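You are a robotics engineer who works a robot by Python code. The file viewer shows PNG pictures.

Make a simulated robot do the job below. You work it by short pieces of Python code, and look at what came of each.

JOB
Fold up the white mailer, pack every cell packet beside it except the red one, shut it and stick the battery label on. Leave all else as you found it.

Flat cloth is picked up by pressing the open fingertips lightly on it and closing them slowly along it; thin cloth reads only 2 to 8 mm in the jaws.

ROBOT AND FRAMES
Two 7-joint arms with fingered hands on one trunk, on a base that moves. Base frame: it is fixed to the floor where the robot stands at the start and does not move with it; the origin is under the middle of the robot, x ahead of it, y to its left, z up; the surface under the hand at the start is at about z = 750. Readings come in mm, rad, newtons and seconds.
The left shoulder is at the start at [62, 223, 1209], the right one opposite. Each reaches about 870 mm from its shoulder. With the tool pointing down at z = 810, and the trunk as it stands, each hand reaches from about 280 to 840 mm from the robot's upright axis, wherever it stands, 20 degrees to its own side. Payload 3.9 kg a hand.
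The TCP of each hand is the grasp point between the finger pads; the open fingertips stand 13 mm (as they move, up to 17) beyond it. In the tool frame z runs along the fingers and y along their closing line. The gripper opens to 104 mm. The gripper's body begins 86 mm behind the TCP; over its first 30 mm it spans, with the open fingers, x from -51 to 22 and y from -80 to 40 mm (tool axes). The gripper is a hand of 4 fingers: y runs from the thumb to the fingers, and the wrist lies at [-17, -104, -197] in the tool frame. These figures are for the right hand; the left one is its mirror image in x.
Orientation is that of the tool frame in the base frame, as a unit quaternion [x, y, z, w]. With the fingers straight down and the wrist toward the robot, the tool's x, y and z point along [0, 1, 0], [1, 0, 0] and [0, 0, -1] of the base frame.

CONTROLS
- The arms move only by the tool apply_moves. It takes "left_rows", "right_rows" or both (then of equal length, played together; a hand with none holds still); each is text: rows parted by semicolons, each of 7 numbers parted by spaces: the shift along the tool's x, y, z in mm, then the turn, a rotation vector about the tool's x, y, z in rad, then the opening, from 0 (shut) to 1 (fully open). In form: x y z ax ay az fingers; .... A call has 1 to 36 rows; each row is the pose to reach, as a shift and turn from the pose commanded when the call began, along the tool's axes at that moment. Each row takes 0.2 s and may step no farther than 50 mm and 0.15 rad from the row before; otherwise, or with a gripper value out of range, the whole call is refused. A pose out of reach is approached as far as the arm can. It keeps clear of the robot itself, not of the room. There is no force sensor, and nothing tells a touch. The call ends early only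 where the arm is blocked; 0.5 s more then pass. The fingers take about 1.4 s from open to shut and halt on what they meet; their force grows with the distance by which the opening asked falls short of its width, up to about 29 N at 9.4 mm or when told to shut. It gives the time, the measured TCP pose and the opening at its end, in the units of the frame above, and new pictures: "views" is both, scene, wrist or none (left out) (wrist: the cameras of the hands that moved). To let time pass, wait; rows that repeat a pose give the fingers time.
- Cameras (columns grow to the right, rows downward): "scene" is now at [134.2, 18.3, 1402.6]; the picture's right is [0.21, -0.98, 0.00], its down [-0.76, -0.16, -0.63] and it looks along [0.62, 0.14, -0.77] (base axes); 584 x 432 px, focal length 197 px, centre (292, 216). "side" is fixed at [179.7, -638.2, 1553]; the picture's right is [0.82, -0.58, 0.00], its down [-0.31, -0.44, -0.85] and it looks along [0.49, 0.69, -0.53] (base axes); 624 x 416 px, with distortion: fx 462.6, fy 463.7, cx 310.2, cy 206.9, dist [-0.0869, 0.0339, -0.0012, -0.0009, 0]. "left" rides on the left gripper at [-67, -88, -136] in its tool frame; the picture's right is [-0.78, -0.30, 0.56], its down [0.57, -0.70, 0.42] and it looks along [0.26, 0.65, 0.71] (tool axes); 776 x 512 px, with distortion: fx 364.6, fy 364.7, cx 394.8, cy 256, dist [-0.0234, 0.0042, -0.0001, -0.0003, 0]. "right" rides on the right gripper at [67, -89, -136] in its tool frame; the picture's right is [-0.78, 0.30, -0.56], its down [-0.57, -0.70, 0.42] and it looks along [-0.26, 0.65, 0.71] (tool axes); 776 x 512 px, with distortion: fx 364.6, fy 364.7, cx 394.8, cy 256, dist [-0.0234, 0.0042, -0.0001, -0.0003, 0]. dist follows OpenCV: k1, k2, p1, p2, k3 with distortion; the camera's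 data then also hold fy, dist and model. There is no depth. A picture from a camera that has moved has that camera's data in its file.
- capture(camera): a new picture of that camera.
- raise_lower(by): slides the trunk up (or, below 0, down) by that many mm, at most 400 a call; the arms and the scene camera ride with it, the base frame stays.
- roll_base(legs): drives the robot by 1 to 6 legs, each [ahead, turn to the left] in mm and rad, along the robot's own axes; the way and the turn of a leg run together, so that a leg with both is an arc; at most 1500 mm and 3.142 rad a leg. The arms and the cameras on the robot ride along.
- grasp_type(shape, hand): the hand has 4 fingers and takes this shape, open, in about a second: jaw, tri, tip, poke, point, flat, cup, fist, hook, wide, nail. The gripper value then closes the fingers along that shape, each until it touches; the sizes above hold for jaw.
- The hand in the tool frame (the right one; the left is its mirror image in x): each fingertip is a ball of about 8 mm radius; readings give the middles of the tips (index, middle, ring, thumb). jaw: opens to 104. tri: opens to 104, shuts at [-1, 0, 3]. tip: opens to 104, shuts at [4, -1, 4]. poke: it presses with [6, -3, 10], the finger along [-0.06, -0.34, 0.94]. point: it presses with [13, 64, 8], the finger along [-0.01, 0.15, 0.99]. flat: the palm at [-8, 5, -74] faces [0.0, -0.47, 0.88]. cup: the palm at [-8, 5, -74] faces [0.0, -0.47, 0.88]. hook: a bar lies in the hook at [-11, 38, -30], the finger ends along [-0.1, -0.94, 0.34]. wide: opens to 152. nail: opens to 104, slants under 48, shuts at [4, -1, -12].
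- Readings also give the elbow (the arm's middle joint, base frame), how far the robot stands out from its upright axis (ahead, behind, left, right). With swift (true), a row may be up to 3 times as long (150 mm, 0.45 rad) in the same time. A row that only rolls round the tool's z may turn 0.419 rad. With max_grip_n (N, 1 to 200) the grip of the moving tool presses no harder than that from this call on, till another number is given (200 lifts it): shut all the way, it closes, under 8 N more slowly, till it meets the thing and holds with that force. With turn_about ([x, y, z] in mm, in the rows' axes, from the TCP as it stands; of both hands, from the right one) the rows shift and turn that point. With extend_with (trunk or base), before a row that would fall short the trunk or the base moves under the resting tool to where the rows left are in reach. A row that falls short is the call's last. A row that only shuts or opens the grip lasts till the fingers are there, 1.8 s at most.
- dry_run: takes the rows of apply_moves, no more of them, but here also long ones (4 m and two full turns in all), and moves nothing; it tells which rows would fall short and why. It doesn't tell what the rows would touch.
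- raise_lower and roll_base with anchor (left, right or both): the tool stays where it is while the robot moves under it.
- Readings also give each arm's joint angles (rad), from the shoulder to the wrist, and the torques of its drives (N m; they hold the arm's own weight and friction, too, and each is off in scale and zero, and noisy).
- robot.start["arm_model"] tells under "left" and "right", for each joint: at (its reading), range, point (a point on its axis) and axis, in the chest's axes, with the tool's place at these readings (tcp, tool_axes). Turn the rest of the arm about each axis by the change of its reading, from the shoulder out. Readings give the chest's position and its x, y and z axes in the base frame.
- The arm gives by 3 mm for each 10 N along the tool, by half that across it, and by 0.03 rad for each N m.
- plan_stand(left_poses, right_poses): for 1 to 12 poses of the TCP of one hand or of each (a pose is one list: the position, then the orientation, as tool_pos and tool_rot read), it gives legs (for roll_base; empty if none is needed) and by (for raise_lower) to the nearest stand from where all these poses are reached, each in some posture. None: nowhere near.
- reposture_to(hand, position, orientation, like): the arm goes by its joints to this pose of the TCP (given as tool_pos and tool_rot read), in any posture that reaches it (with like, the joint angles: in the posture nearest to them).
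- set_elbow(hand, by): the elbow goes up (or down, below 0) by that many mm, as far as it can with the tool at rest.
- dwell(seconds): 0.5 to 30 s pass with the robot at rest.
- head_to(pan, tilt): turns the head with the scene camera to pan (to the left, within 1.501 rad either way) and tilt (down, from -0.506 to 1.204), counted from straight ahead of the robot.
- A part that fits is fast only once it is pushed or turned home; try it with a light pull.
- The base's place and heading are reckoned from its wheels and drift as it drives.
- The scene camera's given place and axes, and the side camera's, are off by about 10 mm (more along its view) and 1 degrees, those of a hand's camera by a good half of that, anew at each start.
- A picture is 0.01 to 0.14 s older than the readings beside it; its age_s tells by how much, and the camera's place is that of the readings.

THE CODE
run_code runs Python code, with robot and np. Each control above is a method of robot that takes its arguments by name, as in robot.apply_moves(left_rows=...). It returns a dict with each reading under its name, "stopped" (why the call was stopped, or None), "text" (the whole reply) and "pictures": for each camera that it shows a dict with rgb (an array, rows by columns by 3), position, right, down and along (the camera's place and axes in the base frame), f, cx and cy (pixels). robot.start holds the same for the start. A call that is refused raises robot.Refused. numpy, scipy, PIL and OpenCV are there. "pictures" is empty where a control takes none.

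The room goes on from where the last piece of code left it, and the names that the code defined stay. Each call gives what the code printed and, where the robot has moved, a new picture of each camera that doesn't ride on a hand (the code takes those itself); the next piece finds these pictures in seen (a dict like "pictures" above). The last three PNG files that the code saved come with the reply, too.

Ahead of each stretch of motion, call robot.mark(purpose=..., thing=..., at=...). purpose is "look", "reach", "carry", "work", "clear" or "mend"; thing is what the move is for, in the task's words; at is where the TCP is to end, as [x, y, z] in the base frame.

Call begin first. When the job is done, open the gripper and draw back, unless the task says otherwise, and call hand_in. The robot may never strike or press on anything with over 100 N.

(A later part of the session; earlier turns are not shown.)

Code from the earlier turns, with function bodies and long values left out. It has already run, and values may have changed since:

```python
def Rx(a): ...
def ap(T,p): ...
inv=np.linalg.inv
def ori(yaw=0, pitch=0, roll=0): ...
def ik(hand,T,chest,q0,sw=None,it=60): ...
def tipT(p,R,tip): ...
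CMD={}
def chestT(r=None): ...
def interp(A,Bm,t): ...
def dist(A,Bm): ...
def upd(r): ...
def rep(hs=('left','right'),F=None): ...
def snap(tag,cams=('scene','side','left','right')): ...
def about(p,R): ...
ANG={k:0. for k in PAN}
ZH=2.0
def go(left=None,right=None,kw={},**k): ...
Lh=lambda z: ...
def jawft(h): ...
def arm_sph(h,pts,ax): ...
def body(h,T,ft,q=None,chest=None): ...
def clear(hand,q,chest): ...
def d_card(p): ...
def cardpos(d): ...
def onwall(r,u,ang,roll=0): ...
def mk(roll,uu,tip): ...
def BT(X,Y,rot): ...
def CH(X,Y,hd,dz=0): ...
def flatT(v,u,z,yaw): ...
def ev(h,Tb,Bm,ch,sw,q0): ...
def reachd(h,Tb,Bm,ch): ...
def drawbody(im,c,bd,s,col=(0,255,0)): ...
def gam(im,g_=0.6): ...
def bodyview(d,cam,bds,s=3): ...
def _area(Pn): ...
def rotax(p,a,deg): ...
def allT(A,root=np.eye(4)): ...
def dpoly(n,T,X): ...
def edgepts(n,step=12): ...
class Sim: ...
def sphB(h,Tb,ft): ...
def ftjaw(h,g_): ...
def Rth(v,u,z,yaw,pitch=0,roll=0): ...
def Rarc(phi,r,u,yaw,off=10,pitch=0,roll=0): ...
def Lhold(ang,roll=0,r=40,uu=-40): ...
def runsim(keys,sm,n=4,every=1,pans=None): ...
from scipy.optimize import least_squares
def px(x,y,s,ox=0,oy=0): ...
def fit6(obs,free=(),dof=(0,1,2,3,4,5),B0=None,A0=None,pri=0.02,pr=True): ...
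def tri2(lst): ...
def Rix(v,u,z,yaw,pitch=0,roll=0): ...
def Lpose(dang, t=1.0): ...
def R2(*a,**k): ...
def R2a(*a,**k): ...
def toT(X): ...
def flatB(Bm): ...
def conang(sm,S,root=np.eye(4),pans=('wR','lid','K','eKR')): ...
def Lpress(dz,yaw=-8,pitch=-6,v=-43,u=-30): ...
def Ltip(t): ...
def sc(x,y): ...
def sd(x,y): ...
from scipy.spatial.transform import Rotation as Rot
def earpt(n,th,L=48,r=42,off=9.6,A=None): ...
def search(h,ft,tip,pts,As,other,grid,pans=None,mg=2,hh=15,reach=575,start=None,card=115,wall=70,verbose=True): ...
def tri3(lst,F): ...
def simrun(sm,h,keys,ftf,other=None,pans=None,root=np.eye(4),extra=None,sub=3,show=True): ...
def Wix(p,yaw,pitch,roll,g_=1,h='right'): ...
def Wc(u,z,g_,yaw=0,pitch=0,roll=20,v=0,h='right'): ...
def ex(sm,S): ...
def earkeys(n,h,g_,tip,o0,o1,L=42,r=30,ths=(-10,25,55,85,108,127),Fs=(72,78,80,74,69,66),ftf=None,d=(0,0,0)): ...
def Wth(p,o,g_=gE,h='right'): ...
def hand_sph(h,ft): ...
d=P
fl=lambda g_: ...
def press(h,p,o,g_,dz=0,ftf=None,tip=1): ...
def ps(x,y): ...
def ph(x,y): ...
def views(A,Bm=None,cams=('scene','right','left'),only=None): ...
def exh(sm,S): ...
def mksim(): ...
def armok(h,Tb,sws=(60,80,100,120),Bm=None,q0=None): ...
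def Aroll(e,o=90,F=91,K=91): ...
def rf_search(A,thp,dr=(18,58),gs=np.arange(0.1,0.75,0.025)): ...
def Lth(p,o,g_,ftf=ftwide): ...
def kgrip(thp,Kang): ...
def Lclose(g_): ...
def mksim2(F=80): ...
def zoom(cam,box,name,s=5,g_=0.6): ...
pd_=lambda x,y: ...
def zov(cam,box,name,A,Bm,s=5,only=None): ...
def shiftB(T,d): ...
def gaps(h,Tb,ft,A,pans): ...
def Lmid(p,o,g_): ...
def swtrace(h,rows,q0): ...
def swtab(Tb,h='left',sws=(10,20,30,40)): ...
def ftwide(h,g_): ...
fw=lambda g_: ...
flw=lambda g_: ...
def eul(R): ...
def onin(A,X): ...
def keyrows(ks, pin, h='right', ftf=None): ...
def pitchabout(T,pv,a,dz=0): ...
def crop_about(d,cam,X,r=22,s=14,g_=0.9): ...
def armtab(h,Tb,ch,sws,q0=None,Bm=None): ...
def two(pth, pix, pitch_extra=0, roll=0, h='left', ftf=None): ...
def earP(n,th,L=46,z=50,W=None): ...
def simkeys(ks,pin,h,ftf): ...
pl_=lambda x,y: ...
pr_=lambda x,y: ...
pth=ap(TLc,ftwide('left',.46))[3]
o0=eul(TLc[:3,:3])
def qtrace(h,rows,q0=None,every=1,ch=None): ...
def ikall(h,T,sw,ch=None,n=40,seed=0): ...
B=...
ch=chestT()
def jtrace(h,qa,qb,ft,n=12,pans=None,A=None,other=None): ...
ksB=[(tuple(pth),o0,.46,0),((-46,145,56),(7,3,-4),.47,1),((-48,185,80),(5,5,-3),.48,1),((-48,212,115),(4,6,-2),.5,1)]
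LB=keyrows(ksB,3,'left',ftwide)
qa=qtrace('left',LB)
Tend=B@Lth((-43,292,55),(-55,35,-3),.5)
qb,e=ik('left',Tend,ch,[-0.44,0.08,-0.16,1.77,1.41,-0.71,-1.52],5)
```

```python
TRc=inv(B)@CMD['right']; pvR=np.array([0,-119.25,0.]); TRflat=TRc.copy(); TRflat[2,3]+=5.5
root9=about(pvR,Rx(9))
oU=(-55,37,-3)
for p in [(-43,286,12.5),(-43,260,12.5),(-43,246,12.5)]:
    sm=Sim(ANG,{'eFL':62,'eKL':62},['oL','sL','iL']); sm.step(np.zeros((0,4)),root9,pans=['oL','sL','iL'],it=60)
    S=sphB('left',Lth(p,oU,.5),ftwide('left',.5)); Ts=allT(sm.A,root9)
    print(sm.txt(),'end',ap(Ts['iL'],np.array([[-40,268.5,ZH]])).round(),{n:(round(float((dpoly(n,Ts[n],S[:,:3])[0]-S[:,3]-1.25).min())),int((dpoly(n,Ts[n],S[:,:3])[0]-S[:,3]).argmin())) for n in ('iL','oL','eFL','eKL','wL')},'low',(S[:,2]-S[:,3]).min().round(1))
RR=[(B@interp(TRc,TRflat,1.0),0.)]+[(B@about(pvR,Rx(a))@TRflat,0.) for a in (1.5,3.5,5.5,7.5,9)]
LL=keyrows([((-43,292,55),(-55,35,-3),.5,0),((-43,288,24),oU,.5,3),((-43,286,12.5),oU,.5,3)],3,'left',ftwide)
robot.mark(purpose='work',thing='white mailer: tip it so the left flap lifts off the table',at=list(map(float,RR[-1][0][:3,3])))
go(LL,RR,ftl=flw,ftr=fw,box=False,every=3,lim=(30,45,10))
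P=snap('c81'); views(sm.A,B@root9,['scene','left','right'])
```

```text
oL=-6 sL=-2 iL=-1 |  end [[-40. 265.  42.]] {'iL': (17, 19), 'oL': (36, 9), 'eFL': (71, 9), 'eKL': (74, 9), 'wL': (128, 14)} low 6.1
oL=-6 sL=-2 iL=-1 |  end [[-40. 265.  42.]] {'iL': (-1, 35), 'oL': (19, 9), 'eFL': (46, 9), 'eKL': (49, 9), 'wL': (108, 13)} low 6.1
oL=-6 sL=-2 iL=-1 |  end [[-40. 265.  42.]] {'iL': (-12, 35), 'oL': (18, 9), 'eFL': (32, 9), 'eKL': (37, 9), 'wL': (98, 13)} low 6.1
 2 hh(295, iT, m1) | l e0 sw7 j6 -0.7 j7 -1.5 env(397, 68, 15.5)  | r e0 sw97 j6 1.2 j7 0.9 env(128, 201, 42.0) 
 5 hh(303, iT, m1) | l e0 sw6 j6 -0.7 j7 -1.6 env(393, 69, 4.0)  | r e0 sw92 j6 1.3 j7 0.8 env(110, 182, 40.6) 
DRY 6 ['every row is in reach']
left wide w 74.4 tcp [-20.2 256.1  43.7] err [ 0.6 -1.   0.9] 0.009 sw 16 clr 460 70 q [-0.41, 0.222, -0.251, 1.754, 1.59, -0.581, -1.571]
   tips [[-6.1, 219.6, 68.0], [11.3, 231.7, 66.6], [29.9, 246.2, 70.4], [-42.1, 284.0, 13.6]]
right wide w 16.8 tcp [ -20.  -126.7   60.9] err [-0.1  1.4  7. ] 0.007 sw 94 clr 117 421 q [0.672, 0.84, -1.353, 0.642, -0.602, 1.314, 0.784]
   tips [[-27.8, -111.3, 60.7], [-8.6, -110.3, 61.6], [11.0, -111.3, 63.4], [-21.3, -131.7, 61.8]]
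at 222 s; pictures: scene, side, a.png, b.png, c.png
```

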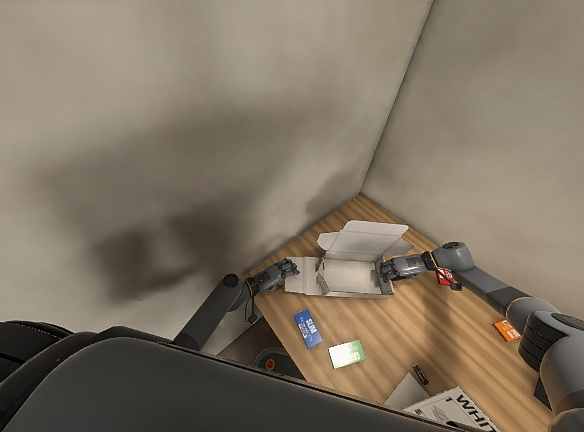

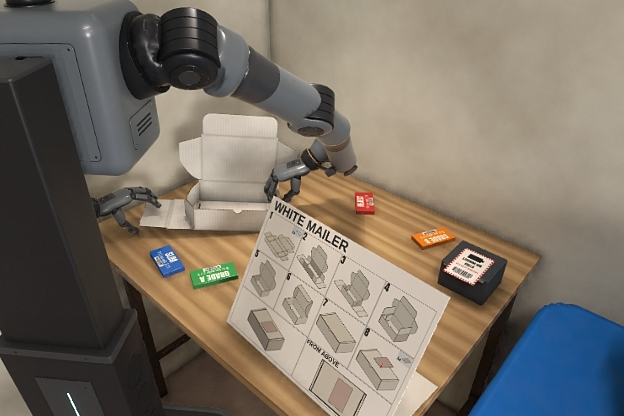

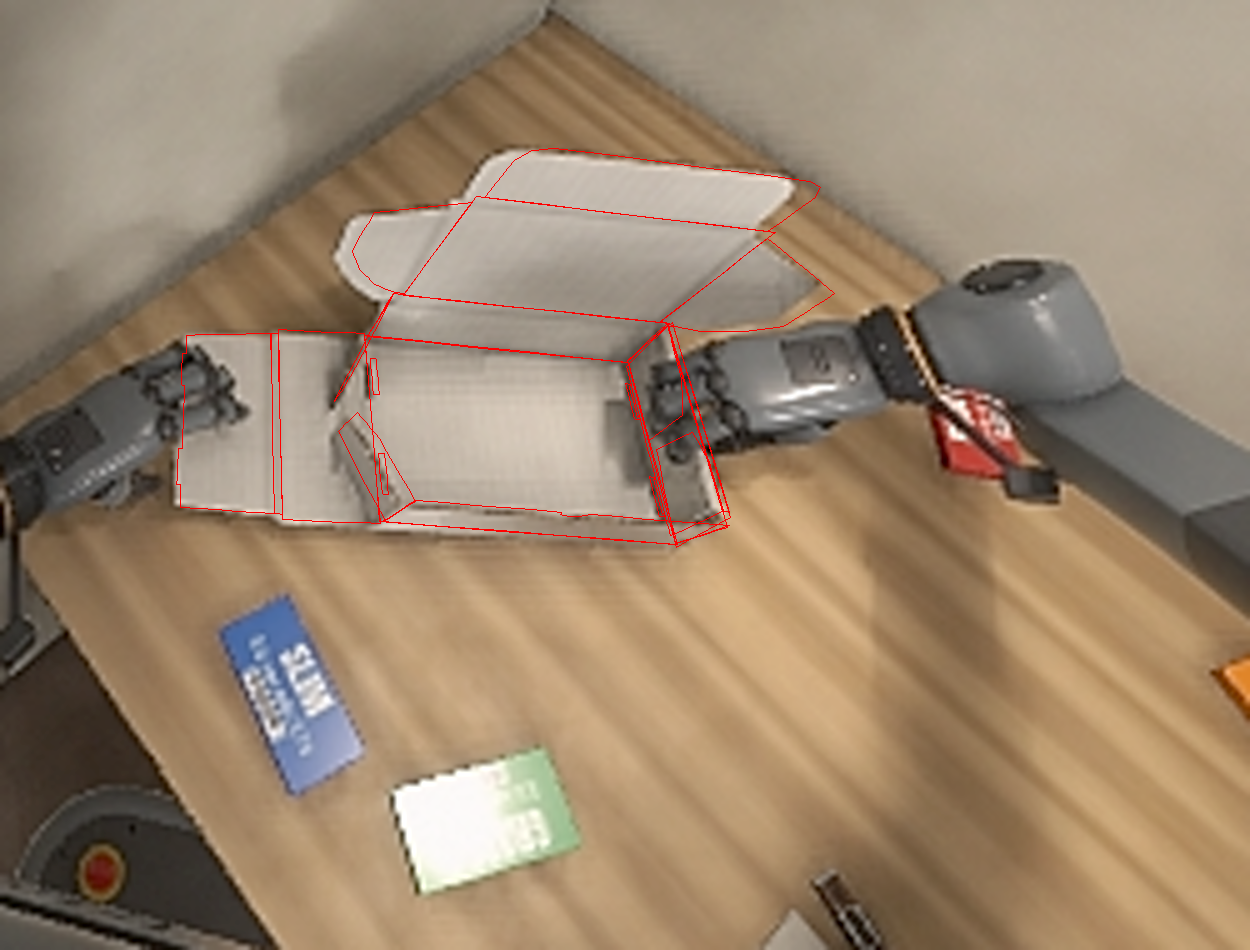

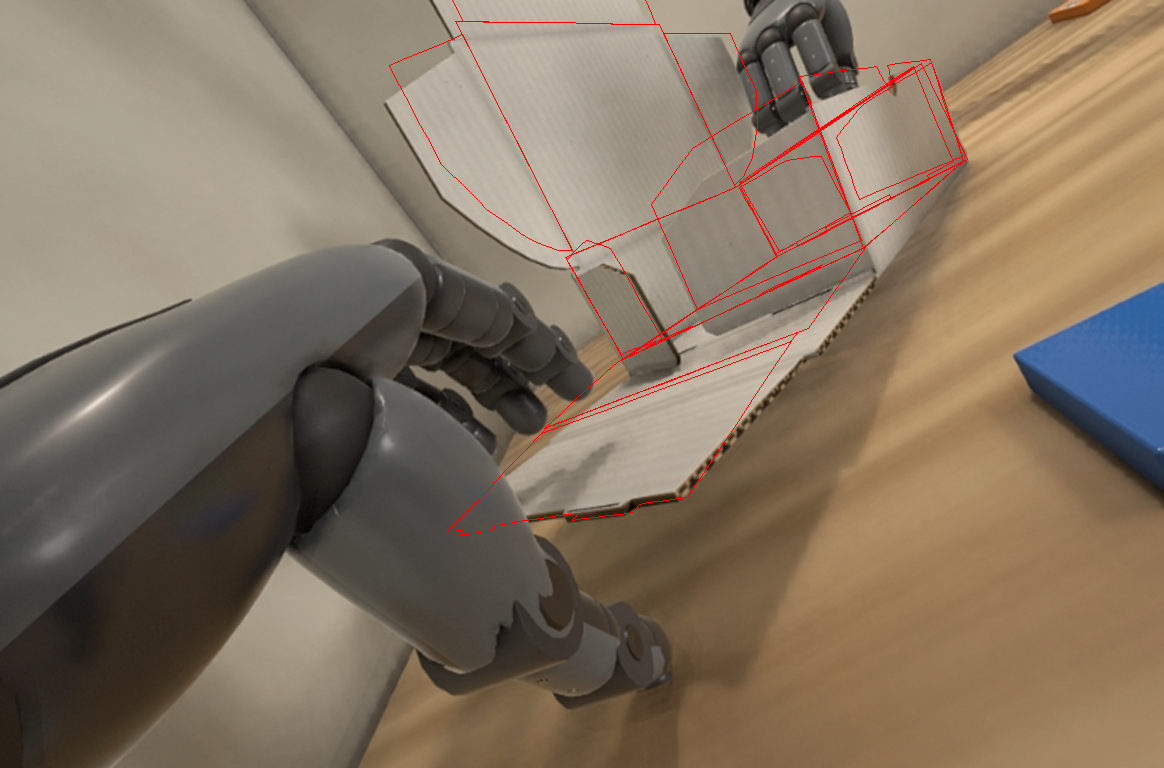

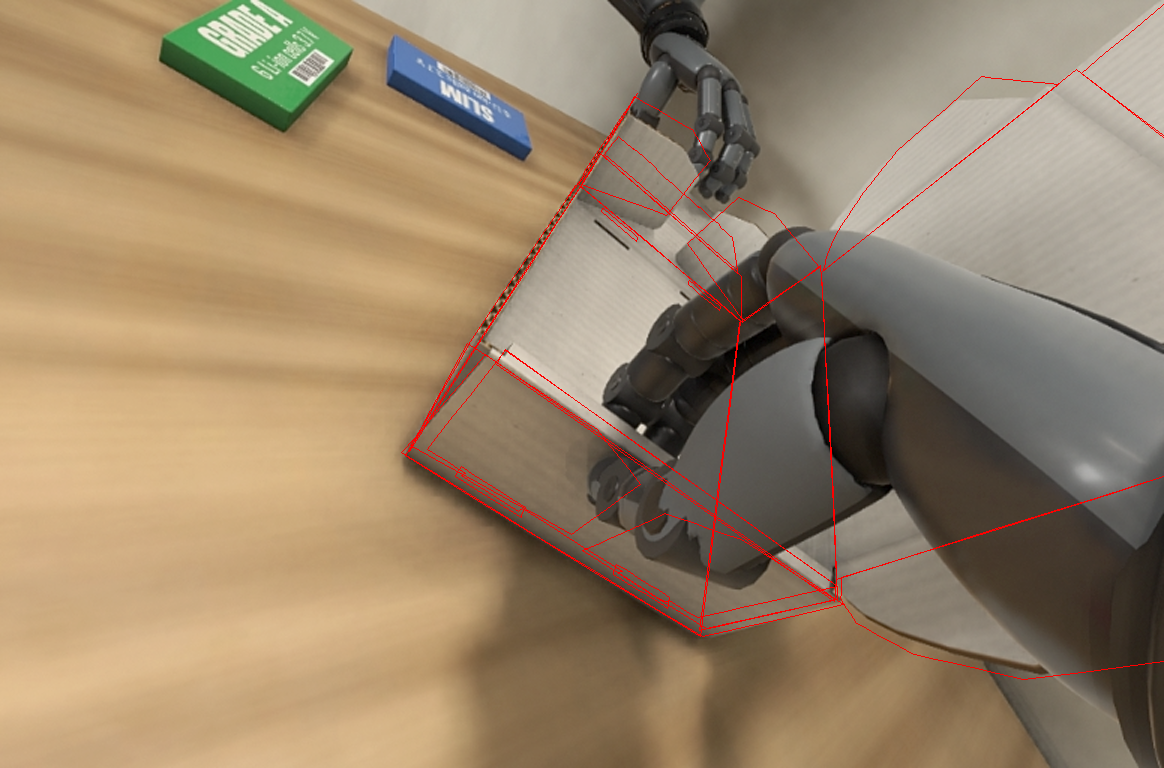

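```python
obs=[(P,'left','iL',(-70,266),ph(680,494)),(P,'left','iL',(-53,266),ph(631,503)),(P,'left','floor',(-76,118),ph(876,276)),(P,'left','oL',(-77,190),ph(818,355)),(P,'left','floor',(-76,-118),ph(965,163)),
 (P,'left','F',(-146,116),ph(813,107)),(P,'left','eKL',(79,186),ph(680,360)),(P,'left','K',(146,116),ph(572,275)),
 (P,'right','oR',(-77,-118),ph(405,456)),(P,'right','oR',(77,-118),ph(706,636)),(P,'right','floor',(-55,112),ph(595,220)),(P,'right','floor',(-24,112),ph(628,248)),(P,'right','F',(-146,116),ph(630,104)),
 (P,'scene','iL',(-70,266),ps(175,506))]
Bm81,A81=fit6(obs,free=('oL','iL','F','K','eKL'),dof=(0,1,2,3,4,5),B0=B@about(pvR,Rx(6.5)),A0=dict(ANG,oL=0,sL=0,iL=0))
rootT=inv(B)@Bm81; Ts=allT(A81,rootT); print(ap(Ts['iL'],np.array([[-40,268.5,ZH],[0,265.5,ZH],[-70,265.5,ZH]])).round(1), ap(rootT,np.array([[0,-119.25,0],[0,118,0]])).round(1))
for pit in (37,48,56,62):
  for g_ in (.5,.35):
    for v_ in (-15,):
      u_=285
      while u_>200:
        S=sphB('left',Lth((v_,u_,12.5),(-58,pit,-3),g_),ftwide('left',g_)); d=dpoly('iL',Ts['iL'],S[:,:3])[0]-S[:,3]-1.25
        if d[30:].min()<0: break
        u_-=1
      print(pit,g_,v_,'u',u_,'fing gap %.0f'%d[:30].min(),'low',np.sort(S[:,2]-S[:,3])[:1].round(1),int((S[:,2]-S[:,3]).argmin()),S[19,:3].round(),armtab('left',Lth((v_,u_,12.5),(-58,pit,-3),g_),chestT(),(12,)))
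```

```text
pose [ 1.2  1.1 -0.5 -0.  -0.4  0.3] {'oL': -1.3, 'iL': 3.1, 'F': 83.9, 'K': 90.7, 'eKL': 65.9} res [-0.4  0.7 -0.2 -0.5 -1.2 -0.4  1.1 -0.6 -1.1 -0.1 -1.8 -1.4  0.3  0.5 -1.7 -1.  -0.2 -0.4 -0.8 -0.1 -1.5  0.7 -0.3  0.8 -3.3  2.2  0.4  0. ]
[[-40.2 266.7  45.6]
 [ -0.2 263.9  45.4]
 [-70.2 263.6  44.9]] [[   1.8 -118.1   -0.4]
 [   0.6  117.7   26.4]]
37 0.5 -15 u 262 fing gap 22 low [6.1] 39 [ 35. 208.  69.] sw12 e0 w54 j2 0.17 j6 -0.6 j7 -1.5 wr [315.0, 224.0, -442.0]
37 0.35 -15 u 257 fing gap 7 low [6.3] 39 [ 25. 218.  55.] sw12 e0 w57 j2 0.17 j6 -0.6 j7 -1.5 wr [310.0, 225.0, -449.0]
48 0.5 -15 u 255 fing gap 33 low [5.5] 39 [ 29. 211.  82.] sw12 e0 w40 j2 0.14 j6 -0.8 j7 -1.9 wr [301.0, 231.0, -477.0]
48 0.35 -15 u 249 fing gap 16 low [5.8] 39 [ 21. 218.  65.] sw12 e0 w41 j2 0.14 j6 -0.8 j7 -1.9 wr [296.0, 230.0, -485.0]
56 0.5 -15 u 249 fing gap 40 low [5.] 39 [ 24. 214.  89.] sw12 e0 w29 j2 0.12 j6 -0.9 j7 -2.1 wr [293.0, 232.0, -504.0]
56 0.35 -15 u 243 fing gap 21 low [5.3] 39 [ 17. 219.  71.] sw12 e0 w30 j2 0.12 j6 -0.9 j7 -2.2 wr [290.0, 231.0, -513.0]
62 0.5 -15 u 245 fing gap 44 low [4.7] 39 [ 20. 218.  94.] sw12 e0 w22 j2 0.11 j6 -1.0 j7 -2.2 wr [289.0, 232.0, -525.0]
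62 0.35 -15 u 235 fing gap 25 low [4.] 58 [ 13. 216.  74.] sw12 e0 w25 j2 0.11 j6 -1.1 j7 -2.3 wr [287.0, 225.0, -535.0]
at 222 s; pictures: none, as the robot has not moved
```

```python
oU2=(-55,52,-3); gU=.33
ksU=[((-43,286,12.5),oU,.5,0),((-41,272,12.5),(-55,46,-3),.40,2),((-38,247,12.5),oU2,gU,3)]
LU=keyrows(ksU,3,'left',ftwide)
for T_,g_ in LU:
    S=sphB('left',inv(B)@T_,ftwide('left',g_)); d=dpoly('iL',Ts['iL'],S[:,:3])[0]-S[:,3]-1.25; print(round(g_,2),'thumb gap %.1f fing gap %.1f low %.1f'%(d[30:40].min(),d[:30].min(),(S[:,2]-S[:,3]).min()))
qU=qtrace('left',LU)
SLu=sphB('left',inv(B)@LU[-1][0],ftwide('left',gU))
PPL=[('eFL','oL'),('eKL','oL'),('eFL','iL'),('eKL','iL'),('eFL','sL'),('eKL','sL')]; PL=['oL','sL','iL','eFL','eKL']
def mkL(A): return Sim(A,dict(eFL=62,eKL=62),['oL','sL','iL','eFL','eKL'],pp=PPL)
smL=mkL(dict(ANG,K=85,oL=0,sL=0,iL=2))
for a in (6.5,5,3.5,2,1,0): smL.step(SLu,about(pvR,Rx(a)),pans=PL)
print(smL.txt(),ap(allT(smL.A)['iL'],np.array([[-40,265.5,ZH]])).round(1))
Ahold=dict(smL.A)
def hookpose(pth,uf,zf,yaw,roll):
    # thumb at pth, middle fingertip at (u=uf,z=zf)
    s=least_squares(lambda x:(ap(tipT(pth,ori(yaw,x[0],roll),ftwide('right',x[1])[3]),ftwide('right',x[1]))[1,1:]-[uf,zf]),[12,.8],bounds=([-30,0],[80,1]))
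    return tuple(pth),(yaw,s.x[0],roll),s.x[1]
pT=np.array([-22,6,10.7])
for uf,zf in ((165,48),(140,44),(120,42),(104,42)):
    p,o,g_=hookpose(pT,uf,zf,86,3); Tb=tipT(p,ori(*o),ftwide('right',g_)[3]); gp,S=gaps('right',Tb,ftwide('right',g_),Ahold,['eFL','eKL','oL','lid','tuck','wR','sR','F'])
    print(np.round(o),round(g_,2),S[[9,19,29],:3].round().tolist(),gp,'hh',round((np.linalg.norm(S[:,None,:3]-SLu[None,:,:3],axis=2)-S[:,None,3]-SLu[None,:,3]).min()),armtab('right',Tb,chestT(),(80,100)))
```

```text
0.45 thumb gap 17.3 fing gap 16.4 low 4.0
0.4 thumb gap 14.1 fing gap 15.6 low 4.0
0.38 thumb gap 8.5 fing gap 15.5 low 4.0
0.35 thumb gap 4.4 fing gap 15.1 low 4.0
0.33 thumb gap -0.5 fing gap 14.6 low 4.0
0 e0 sw14 card456 wall64 elbw203 [-0.41, 0.18, -0.2, 1.69, 1.75, -0.65, -1.75]
1 e0 sw11 card452 wall57 elbw212 [-0.41, 0.13, -0.14, 1.62, 1.87, -0.75, -1.9]
2 e0 sw8 card446 wall58 elbw216 [-0.4, 0.1, -0.12, 1.58, 1.91, -0.79, -1.96]
3 e0 sw5 card440 wall59 elbw219 [-0.38, 0.07, -0.1, 1.54, 1.94, -0.83, -2.02]
4 e0 sw2 card434 wall61 elbw221 [-0.37, 0.04, -0.08, 1.5, 1.98, -0.87, -2.08]
oL=9 sL=7 iL=6 eFL=62 eKL=62 | iL<35@(-54,270,-12) 0.1N [[-40.  259.7  39.6]]
[86. 14.  3.] 0.96 [[-24.0, 163.0, 50.0], [1.0, 165.0, 48.0], [27.0, 160.0, 50.0]] {'eFL': (-1.1, 6), 'eKL': (-1.9, 26), 'oL': (29.3, 19), 'lid': (42.0, 58), 'tuck': (49.8, 58), 'wR': (53.1, 58), 'sR': (76.4, 56), 'F': (41.3, 56)} hh 32 sw80 e0 c67 j2 0.65 j6 0.9 j7 1.1 | sw100 e0 c114 j2 0.70 j6 0.8 j7 0.9 wr [492.0, -230.0, -397.0]
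[86. 15.  3.] 0.8 [[-24.0, 140.0, 45.0], [-0.0, 140.0, 44.0], [24.0, 136.0, 46.0]] {'eFL': (-4.5, 9), 'eKL': (-1.9, 29), 'oL': (29.0, 19), 'lid': (42.4, 58), 'tuck': (48.1, 58), 'wR': (46.1, 58), 'sR': (69.3, 56), 'F': (44.4, 39)} hh 56 sw80 e0 c69 j2 0.68 j6 0.9 j7 1.1 | sw100 e0 c116 j2 0.73 j6 0.8 j7 0.9 wr [495.0, -246.0, -392.0]
[86. 16.  3.] 0.67 [[-24.0, 121.0, 43.0], [-1.0, 120.0, 42.0], [23.0, 117.0, 45.0]] {'eFL': (12.2, 9), 'eKL': (15.8, 29), 'oL': (30.0, 19), 'lid': (42.7, 54), 'tuck': (49.3, 58), 'wR': (40.3, 58), 'sR': (60.6, 56), 'F': (44.4, 39)} hh 75 sw80 e0 c68 j2 0.68 j6 1.0 j7 1.1 | sw100 e0 c114 j2 0.74 j6 0.9 j7 0.9 wr [497.0, -261.0, -394.0]
[86. 19.  3.] 0.57 [[-25.0, 105.0, 43.0], [-2.0, 104.0, 42.0], [21.0, 101.0, 45.0]] {'eFL': (26.0, 9), 'eKL': (30.9, 29), 'oL': (33.1, 19), 'lid': (43.6, 54), 'tuck': (53.3, 58), 'wR': (35.0, 58), 'sR': (49.6, 56), 'F': (40.6, 56)} hh 89 sw80 e0 c65 j2 0.67 j6 1.0 j7 1.0 | sw100 e0 c108 j2 0.74 j6 0.9 j7 0.9 wr [499.0, -275.0, -400.0]
at 222 s; pictures: none, as the robot has not moved
```

```python
RR=[(CMD['right'],0.)]*5+[(B@about(pvR,Rx(a))@TRflat,0.) for a in (7,4.5,2,0)]
robot.mark(purpose='reach',thing='left side flap of the white mailer: thumb under it',at=list(map(float,LU[-1][0][:3,3])))
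go(LU,RR,ftl=flw,ftr=fw,box=False,every=0,lim=(30,45,10))
P=snap('c82'); views(Ahold,B,['scene','left','right'])
```

```text
DRY 9 ['every row is in reach']
left wide w 50.5 tcp [-26.8 232.9  40.2] err [-1.   0.8 -0.9] 0.005 sw 12 clr 433 57 q [-0.354, 0.148, -0.164, 1.487, 2.129, -0.803, -2.138]
   tips [[-20.4, 208.2, 64.4], [-4.1, 221.1, 62.5], [11.8, 235.7, 64.4], [-39.7, 248.0, 10.8]]
right wide w 16.5 tcp [ -20.2 -116.7   61.4] err [-0.3  2.9  6.8] 0.016 sw 99 clr 142 403 q [0.688, 0.953, -1.377, 0.897, -0.724, 1.105, 0.93]
   tips [[-28.0, -101.5, 58.9], [-9.5, -100.9, 59.4], [10.9, -101.0, 61.7], [-21.9, -122.3, 62.5]]
at 224 s; pictures: scene, side, a.png, b.png, c.png
```

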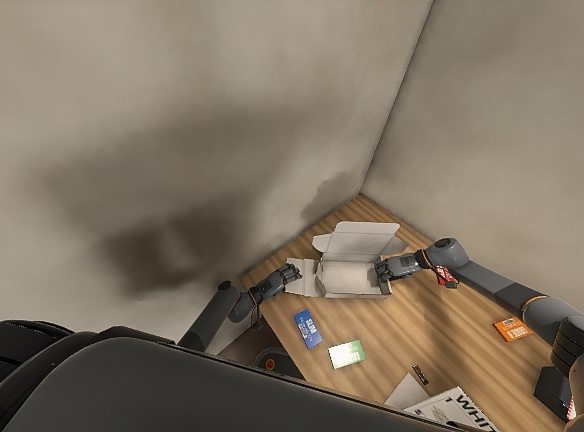

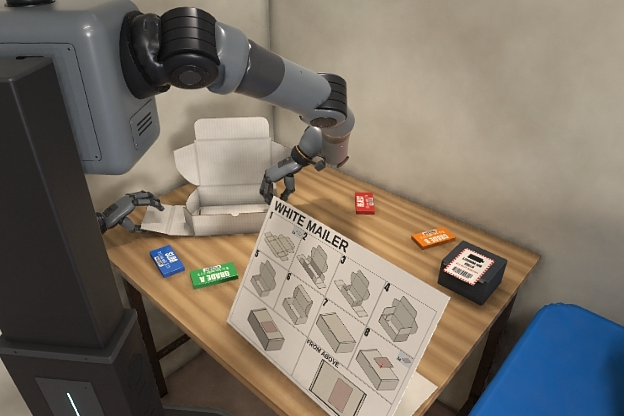

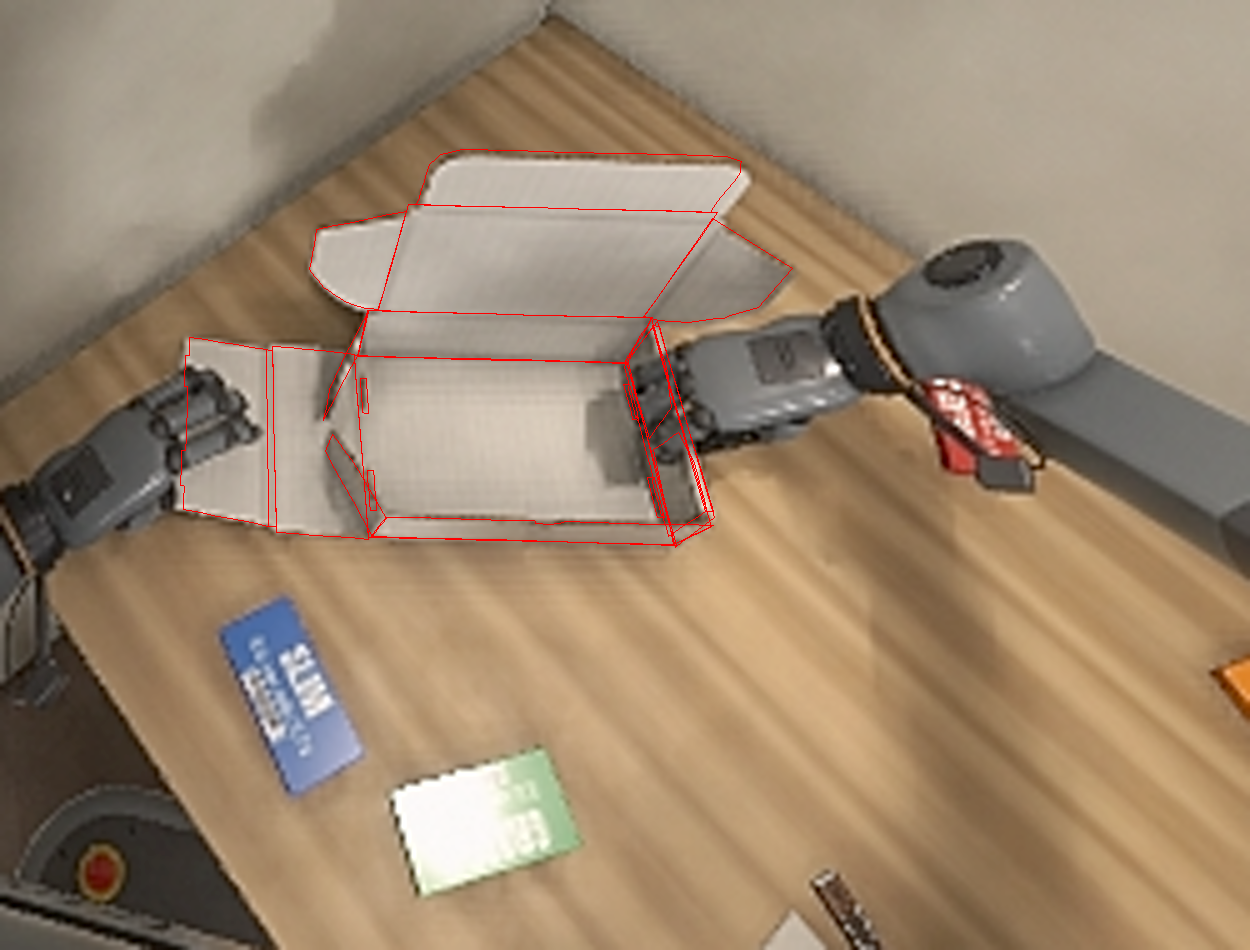

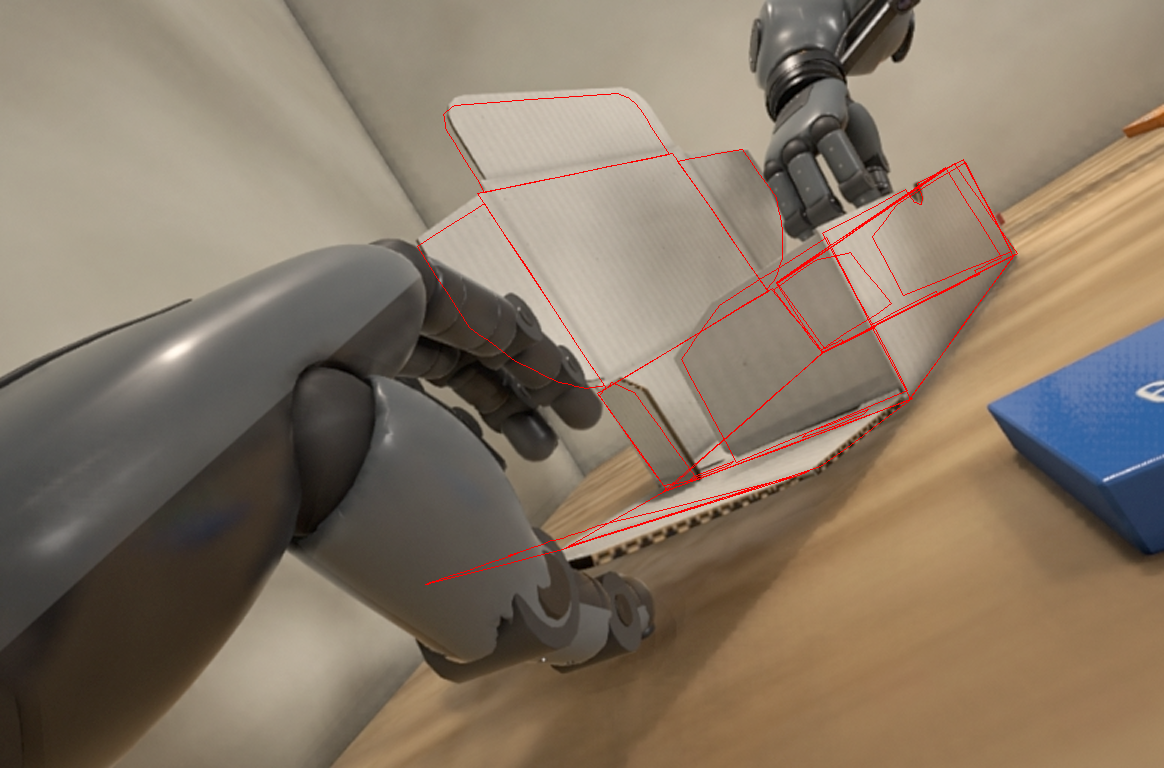

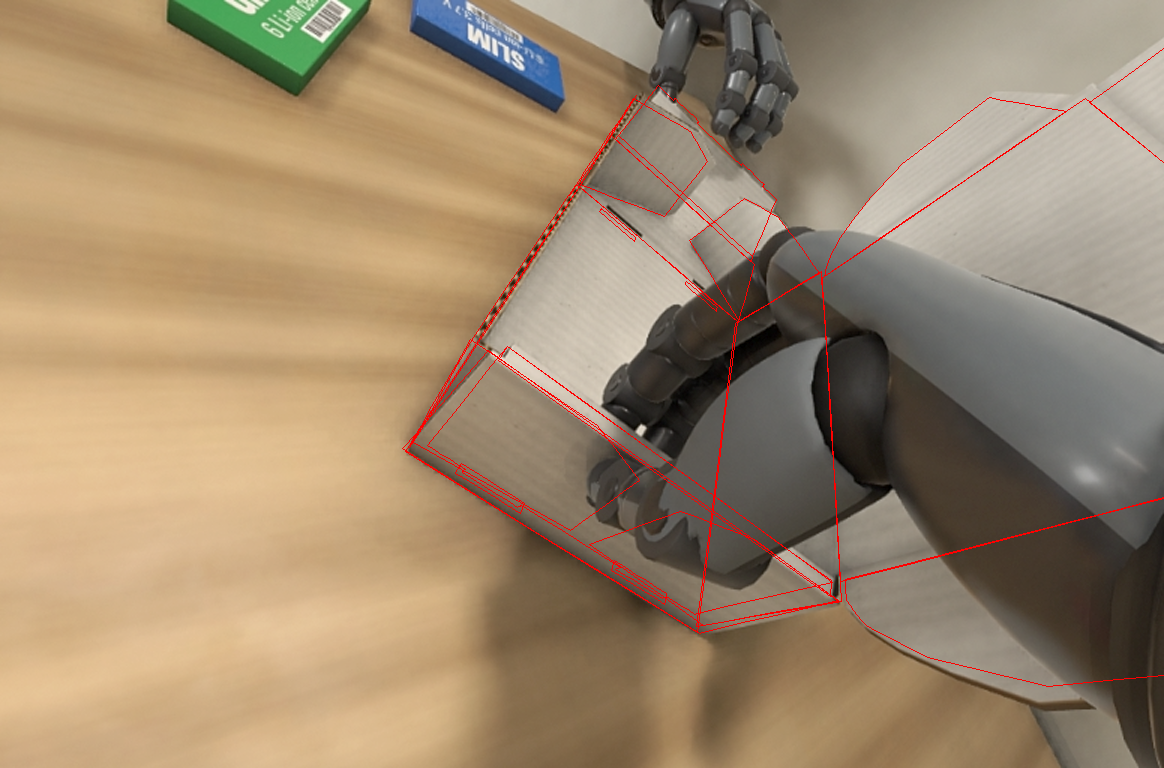

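```python
TRc=inv(B)@CMD['right']; T1=TRc.copy(); T1[:3,3]+=[0,2,6]
p,oH,gH=hookpose(np.array([-21,8,10.7]),167,49,86,3); print(oH,gH)
T2=T1.copy(); T2[2,3]+=4
pth2=ap(T2,ftwide('right',.22)[3])
RR=[(B@T1,0.06),(B@T1,0.14),(B@T2,.22)]
RR+=keyrows([(tuple(pth2),eul(T2[:3,:3]),.22,0),((-21,-137,96),(89,5,1),.3,2),((-21,-100,106),(88,8,2),.5,2),((-21,-20,92),(86,12,3),.9,3),((-21,6,62),oH,gH,2),((-21,8,22),oH,gH,2),((-21,8,10.7),oH,gH,1),((-21,8,3),oH,gH,1)],3,'right',ftwide)
for T_,g_ in RR:
    gp,S=gaps('right',inv(B)@T_,ftwide('right',g_),dict(Ahold,K=87),['eFL','eKL','lid','wR','sR','oR','iR','F']); print(round(g_,2),S[[19,39],:3].round().tolist(),{k:v[0] for k,v in gp.items() if v[0]<25})
robot.mark(purpose='reach',thing='floor and left ears of the white mailer (hold them)',at=list(map(float,RR[-1][0][:3,3])))
go(None,RR,ftl=flw,ftr=fw,box=False,every=3,lim=(60,45,15))
P=snap('c83'); views(Ahold,B,['scene','left','right'])
```

```text
(86, np.float64(14.245467606234628), 3) 0.9629902857157677
0.06 [[-9.0, -105.0, 57.0], [-20.0, -131.0, 57.0]] {'wR': 19.2, 'sR': 4.5, 'oR': 3.3, 'iR': -2.6}
0.14 [[-9.0, -99.0, 58.0], [-20.0, -137.0, 57.0]] {'wR': 19.2, 'sR': 9.1, 'oR': 9.4, 'iR': 3.5}
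0.22 [[-9.0, -93.0, 62.0], [-20.0, -143.0, 61.0]] {'wR': 19.2, 'sR': 11.6, 'oR': 15.5, 'iR': 9.5}
0.26 [[-9.0, -84.0, 81.0], [-21.0, -140.0, 78.0]] {'wR': 18.8, 'sR': 12.8, 'oR': 12.8, 'iR': 18.5}
0.3 [[-9.0, -74.0, 100.0], [-21.0, -137.0, 96.0]] {'sR': 19.3, 'oR': 19.3, 'iR': 23.0}
0.4 [[-8.0, -41.0, 108.0], [-21.0, -119.0, 101.0]] {'sR': 17.1, 'oR': 17.3, 'iR': 17.2}
0.5 [[-6.0, -8.0, 117.0], [-21.0, -100.0, 106.0]] {'sR': 23.7, 'iR': 23.7}
0.63 [[-4.0, 39.0, 117.0], [-21.0, -73.0, 101.0]] {}
0.77 [[-2.0, 85.0, 119.0], [-21.0, -47.0, 97.0]] {}
0.9 [[1.0, 131.0, 122.0], [-21.0, -20.0, 92.0]] {}
0.93 [[2.0, 148.0, 111.0], [-21.0, -7.0, 77.0]] {}
0.96 [[2.0, 165.0, 100.0], [-21.0, 6.0, 62.0]] {}
0.96 [[2.0, 166.0, 80.0], [-21.0, 7.0, 42.0]] {'eFL': 16.1, 'eKL': 16.0}
0.96 [[2.0, 167.0, 60.0], [-21.0, 8.0, 22.0]] {'eFL': 6.0, 'eKL': 6.7}
0.96 [[2.0, 167.0, 49.0], [-21.0, 8.0, 11.0]] {'eFL': 0.7, 'eKL': 1.7}
0.96 [[2.0, 167.0, 41.0], [-21.0, 8.0, 3.0]] {'eFL': -3.8, 'eKL': -2.6}
 2 hh(264, iT, m1) | r e0 sw99 j6 1.1 j7 1.0 env(145, 212, 52.1) 
 5 hh(233, iT, m1) | r e0 sw99 j6 1.1 j7 1.1 env(166, 226, 92.5) 
 8 hh(119, i2, iT) | r e0 sw93 j6 0.9 j7 1.2 env(152, 227, 88.2) 
11 hh(39, i2, iT) | r e0 sw86 j6 0.8 j7 1.2 env(109, 173, 53.5) 
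14 hh(30, iT, iT) | r e0 sw83 j6 0.9 j7 1.1 env(74, 171, 2.2) 
15 hh(32, iT, i2) | r e0 sw82 j6 0.9 j7 1.1 env(69, 171, -5.5) 
DRY 16 ['every row is in reach']
right wide w 146.7 tcp [-12.6  89.8  16.3] err [3.3 0.7 4.3] 0.009 sw 82 clr 72 279 q [0.63, 0.642, -1.382, 0.93, -0.703, 0.885, 1.091]
   tips [[-20.9, 166.3, 50.0], [5.5, 165.2, 44.9], [30.5, 162.0, 48.6], [-19.6, 6.7, 10.0]]
at 228 s; pictures: scene, side, a.png, b.png, c.png
```

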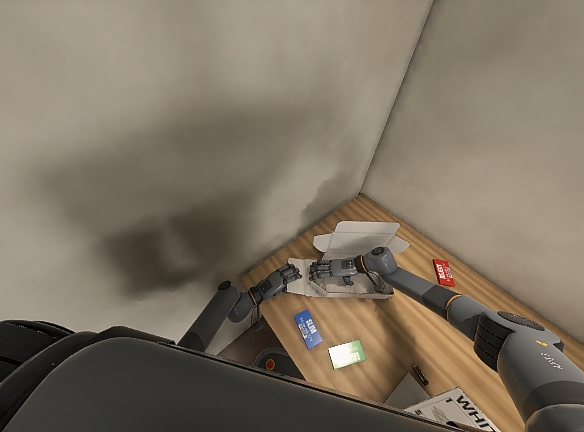

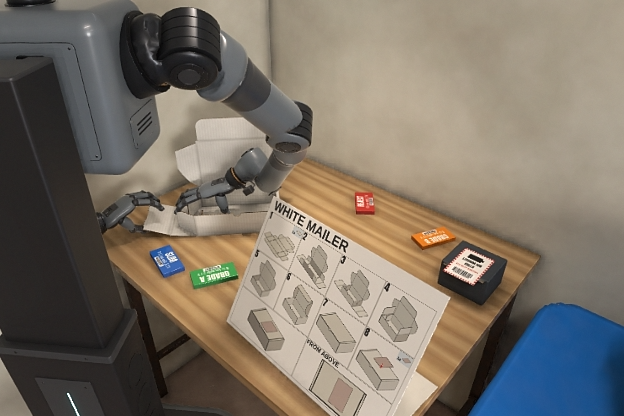

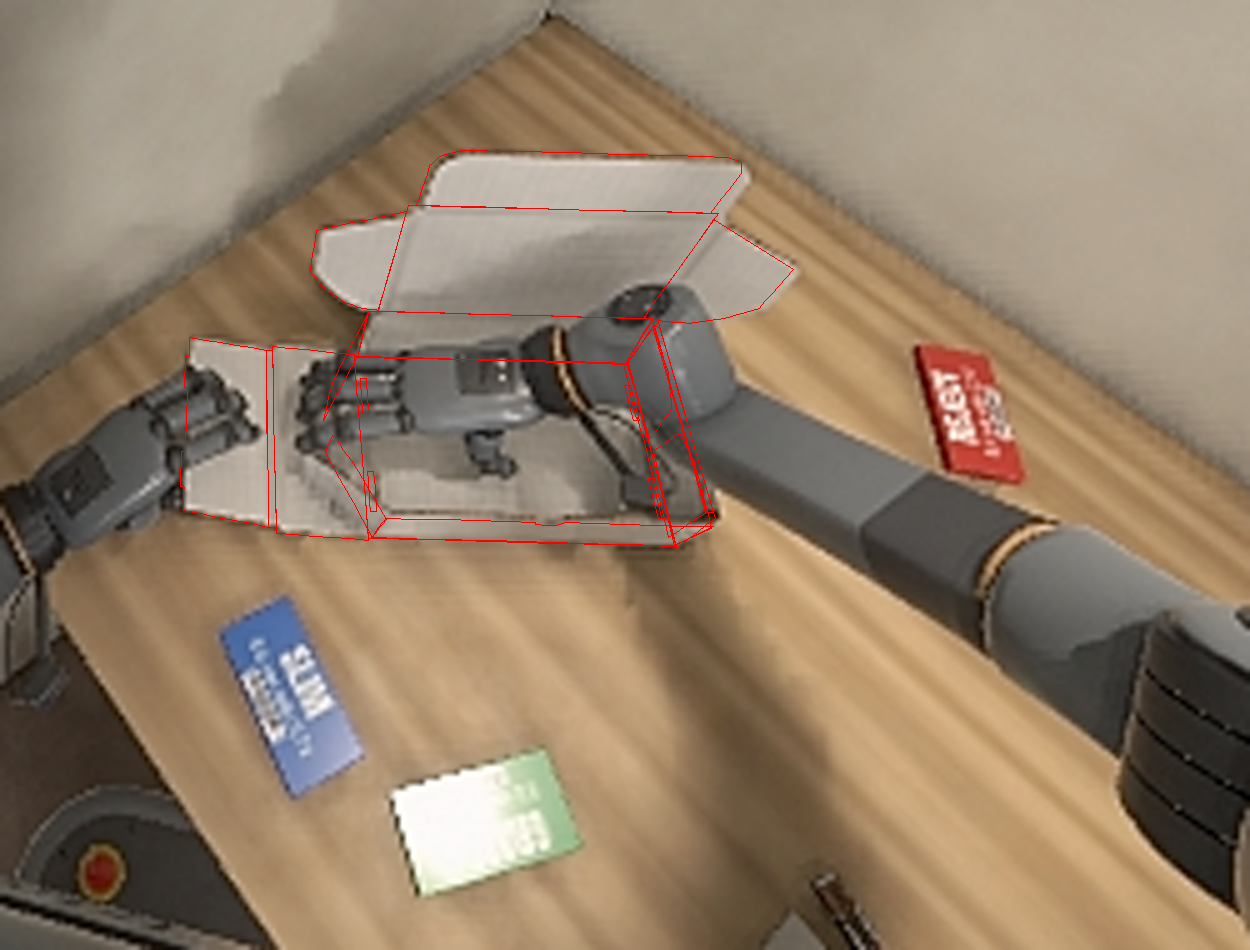

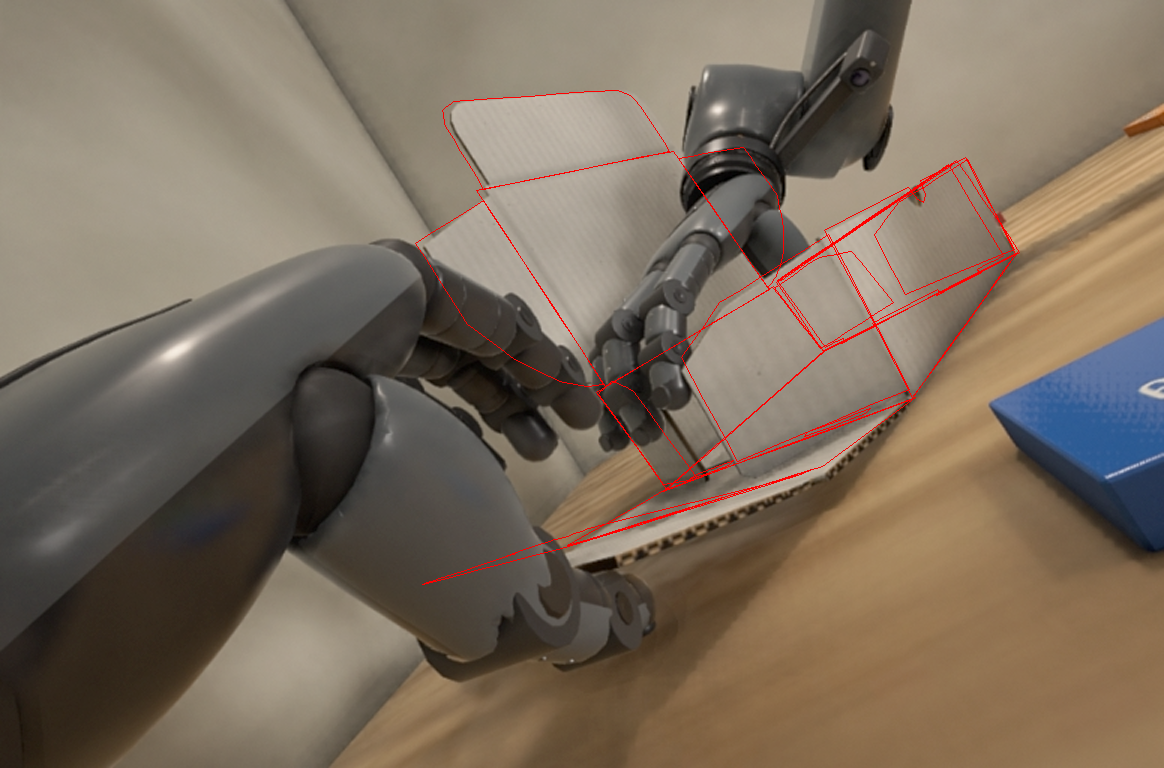

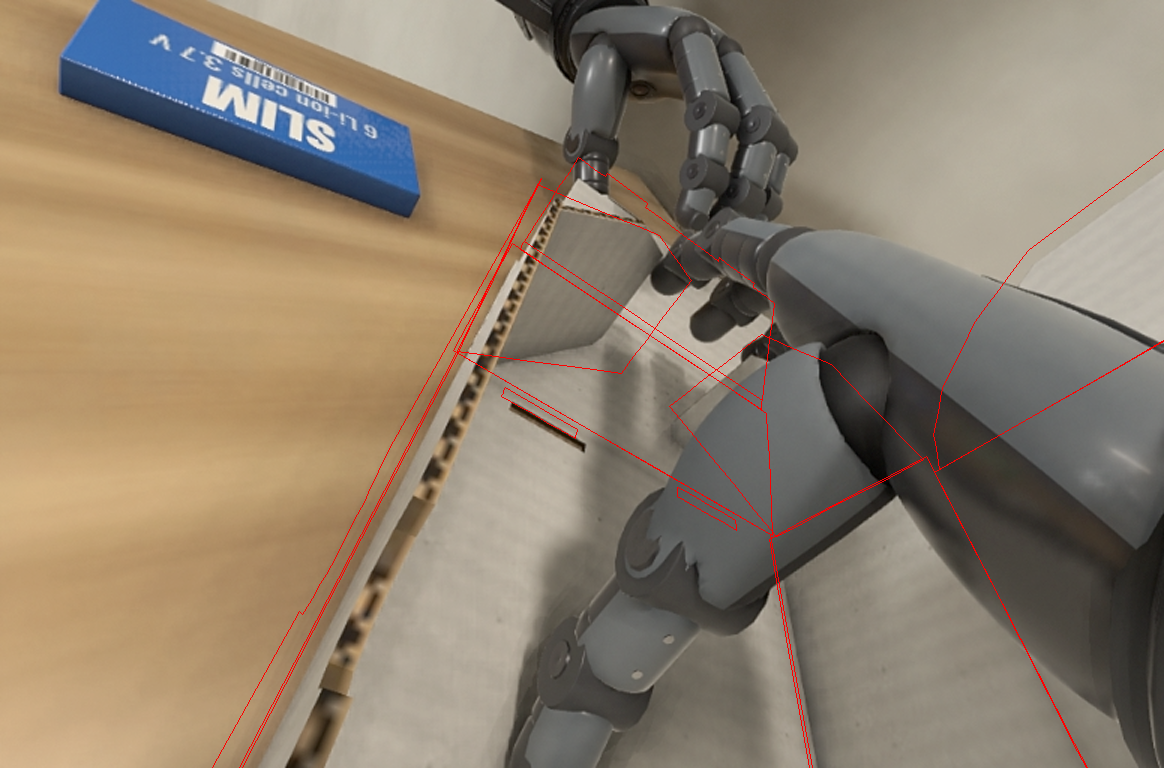

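```python
zoom('right',(300,90,560,340),'a.png',4.5,0.8); zoom('left',(360,170,620,400),'b.png',4.5,0.7)
obs=[(P,'right','floor',(-55,112),ph(512,407)),(P,'right','floor',(-24,112),ph(585,447)),(P,'right','eFL',(-79,186),ph(598,342)),(P,'right','F',(-146,116),ph(561,204)),(P,'right','eFL',(-142,162),ph(643,222)),(P,'right','iL',(-70,266),ph(580,181)),
 (P,'left','floor',(-76,118),ph(910,400)),(P,'left','floor',(-76,-118),ph(1015,254)),(P,'left','eFL',(-79,186),ph(742,477)),(P,'left','eKL',(79,186),ph(707,480)),(P,'left','iL',(-70,266),ph(619,562)),(P,'left','F',(-146,116),ph(820,240)),(P,'left','oL',(-77,190),ph(826,476)),
 (P,'scene','floor',(-76,-118),ps(680,545))]
Bm83,A83=fit6(obs,free=('oL','iL','F','eFL','eKL'),dof=(0,1,5),A0=dict(Ahold,K=87))
rep(F=Bm83)
```

```text
pose [ 4.  -5.8  0.   0.   0.  -0.2] {'oL': 4.7, 'iL': 5.9, 'F': 86.1, 'eFL': 40.3, 'eKL': 64.2} res [-1.4  1.4 -1.   2.7 -1.4  0.6 -1.9 -3.2  2.4 -0.1 -3.3 -0.4 -2.7 -1.6 -1.1 -0.5  1.8  1.  -2.2 -3.  -1.6 -0.  -2.9 -1.3 -0.5  0.6  0.4 -0.6]
left wide w 50.5 tcp [-31.  239.6  40.4] err [-0.2  1.7 -0.7] 0.001 sw 12 clr 432 57 q [-0.354, 0.148, -0.164, 1.485, 2.129, -0.803, -2.138]
   tips [[-24.4, 214.7, 64.4], [-8.1, 227.8, 62.6], [7.7, 242.4, 64.5], [-42.6, 253.9, 11.6]]
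right wide w 146.7 tcp [-17.1  95.6  16.3] err [3.3 0.7 4.3] 0.009 sw 82 clr 72 279 q [0.63, 0.642, -1.382, 0.93, -0.703, 0.885, 1.091]
   tips [[-25.7, 172.1, 50.0], [0.7, 171.0, 44.9], [25.8, 168.0, 48.6], [-23.7, 12.5, 10.0]]
at 228 s; pictures: a.png, b.png
```

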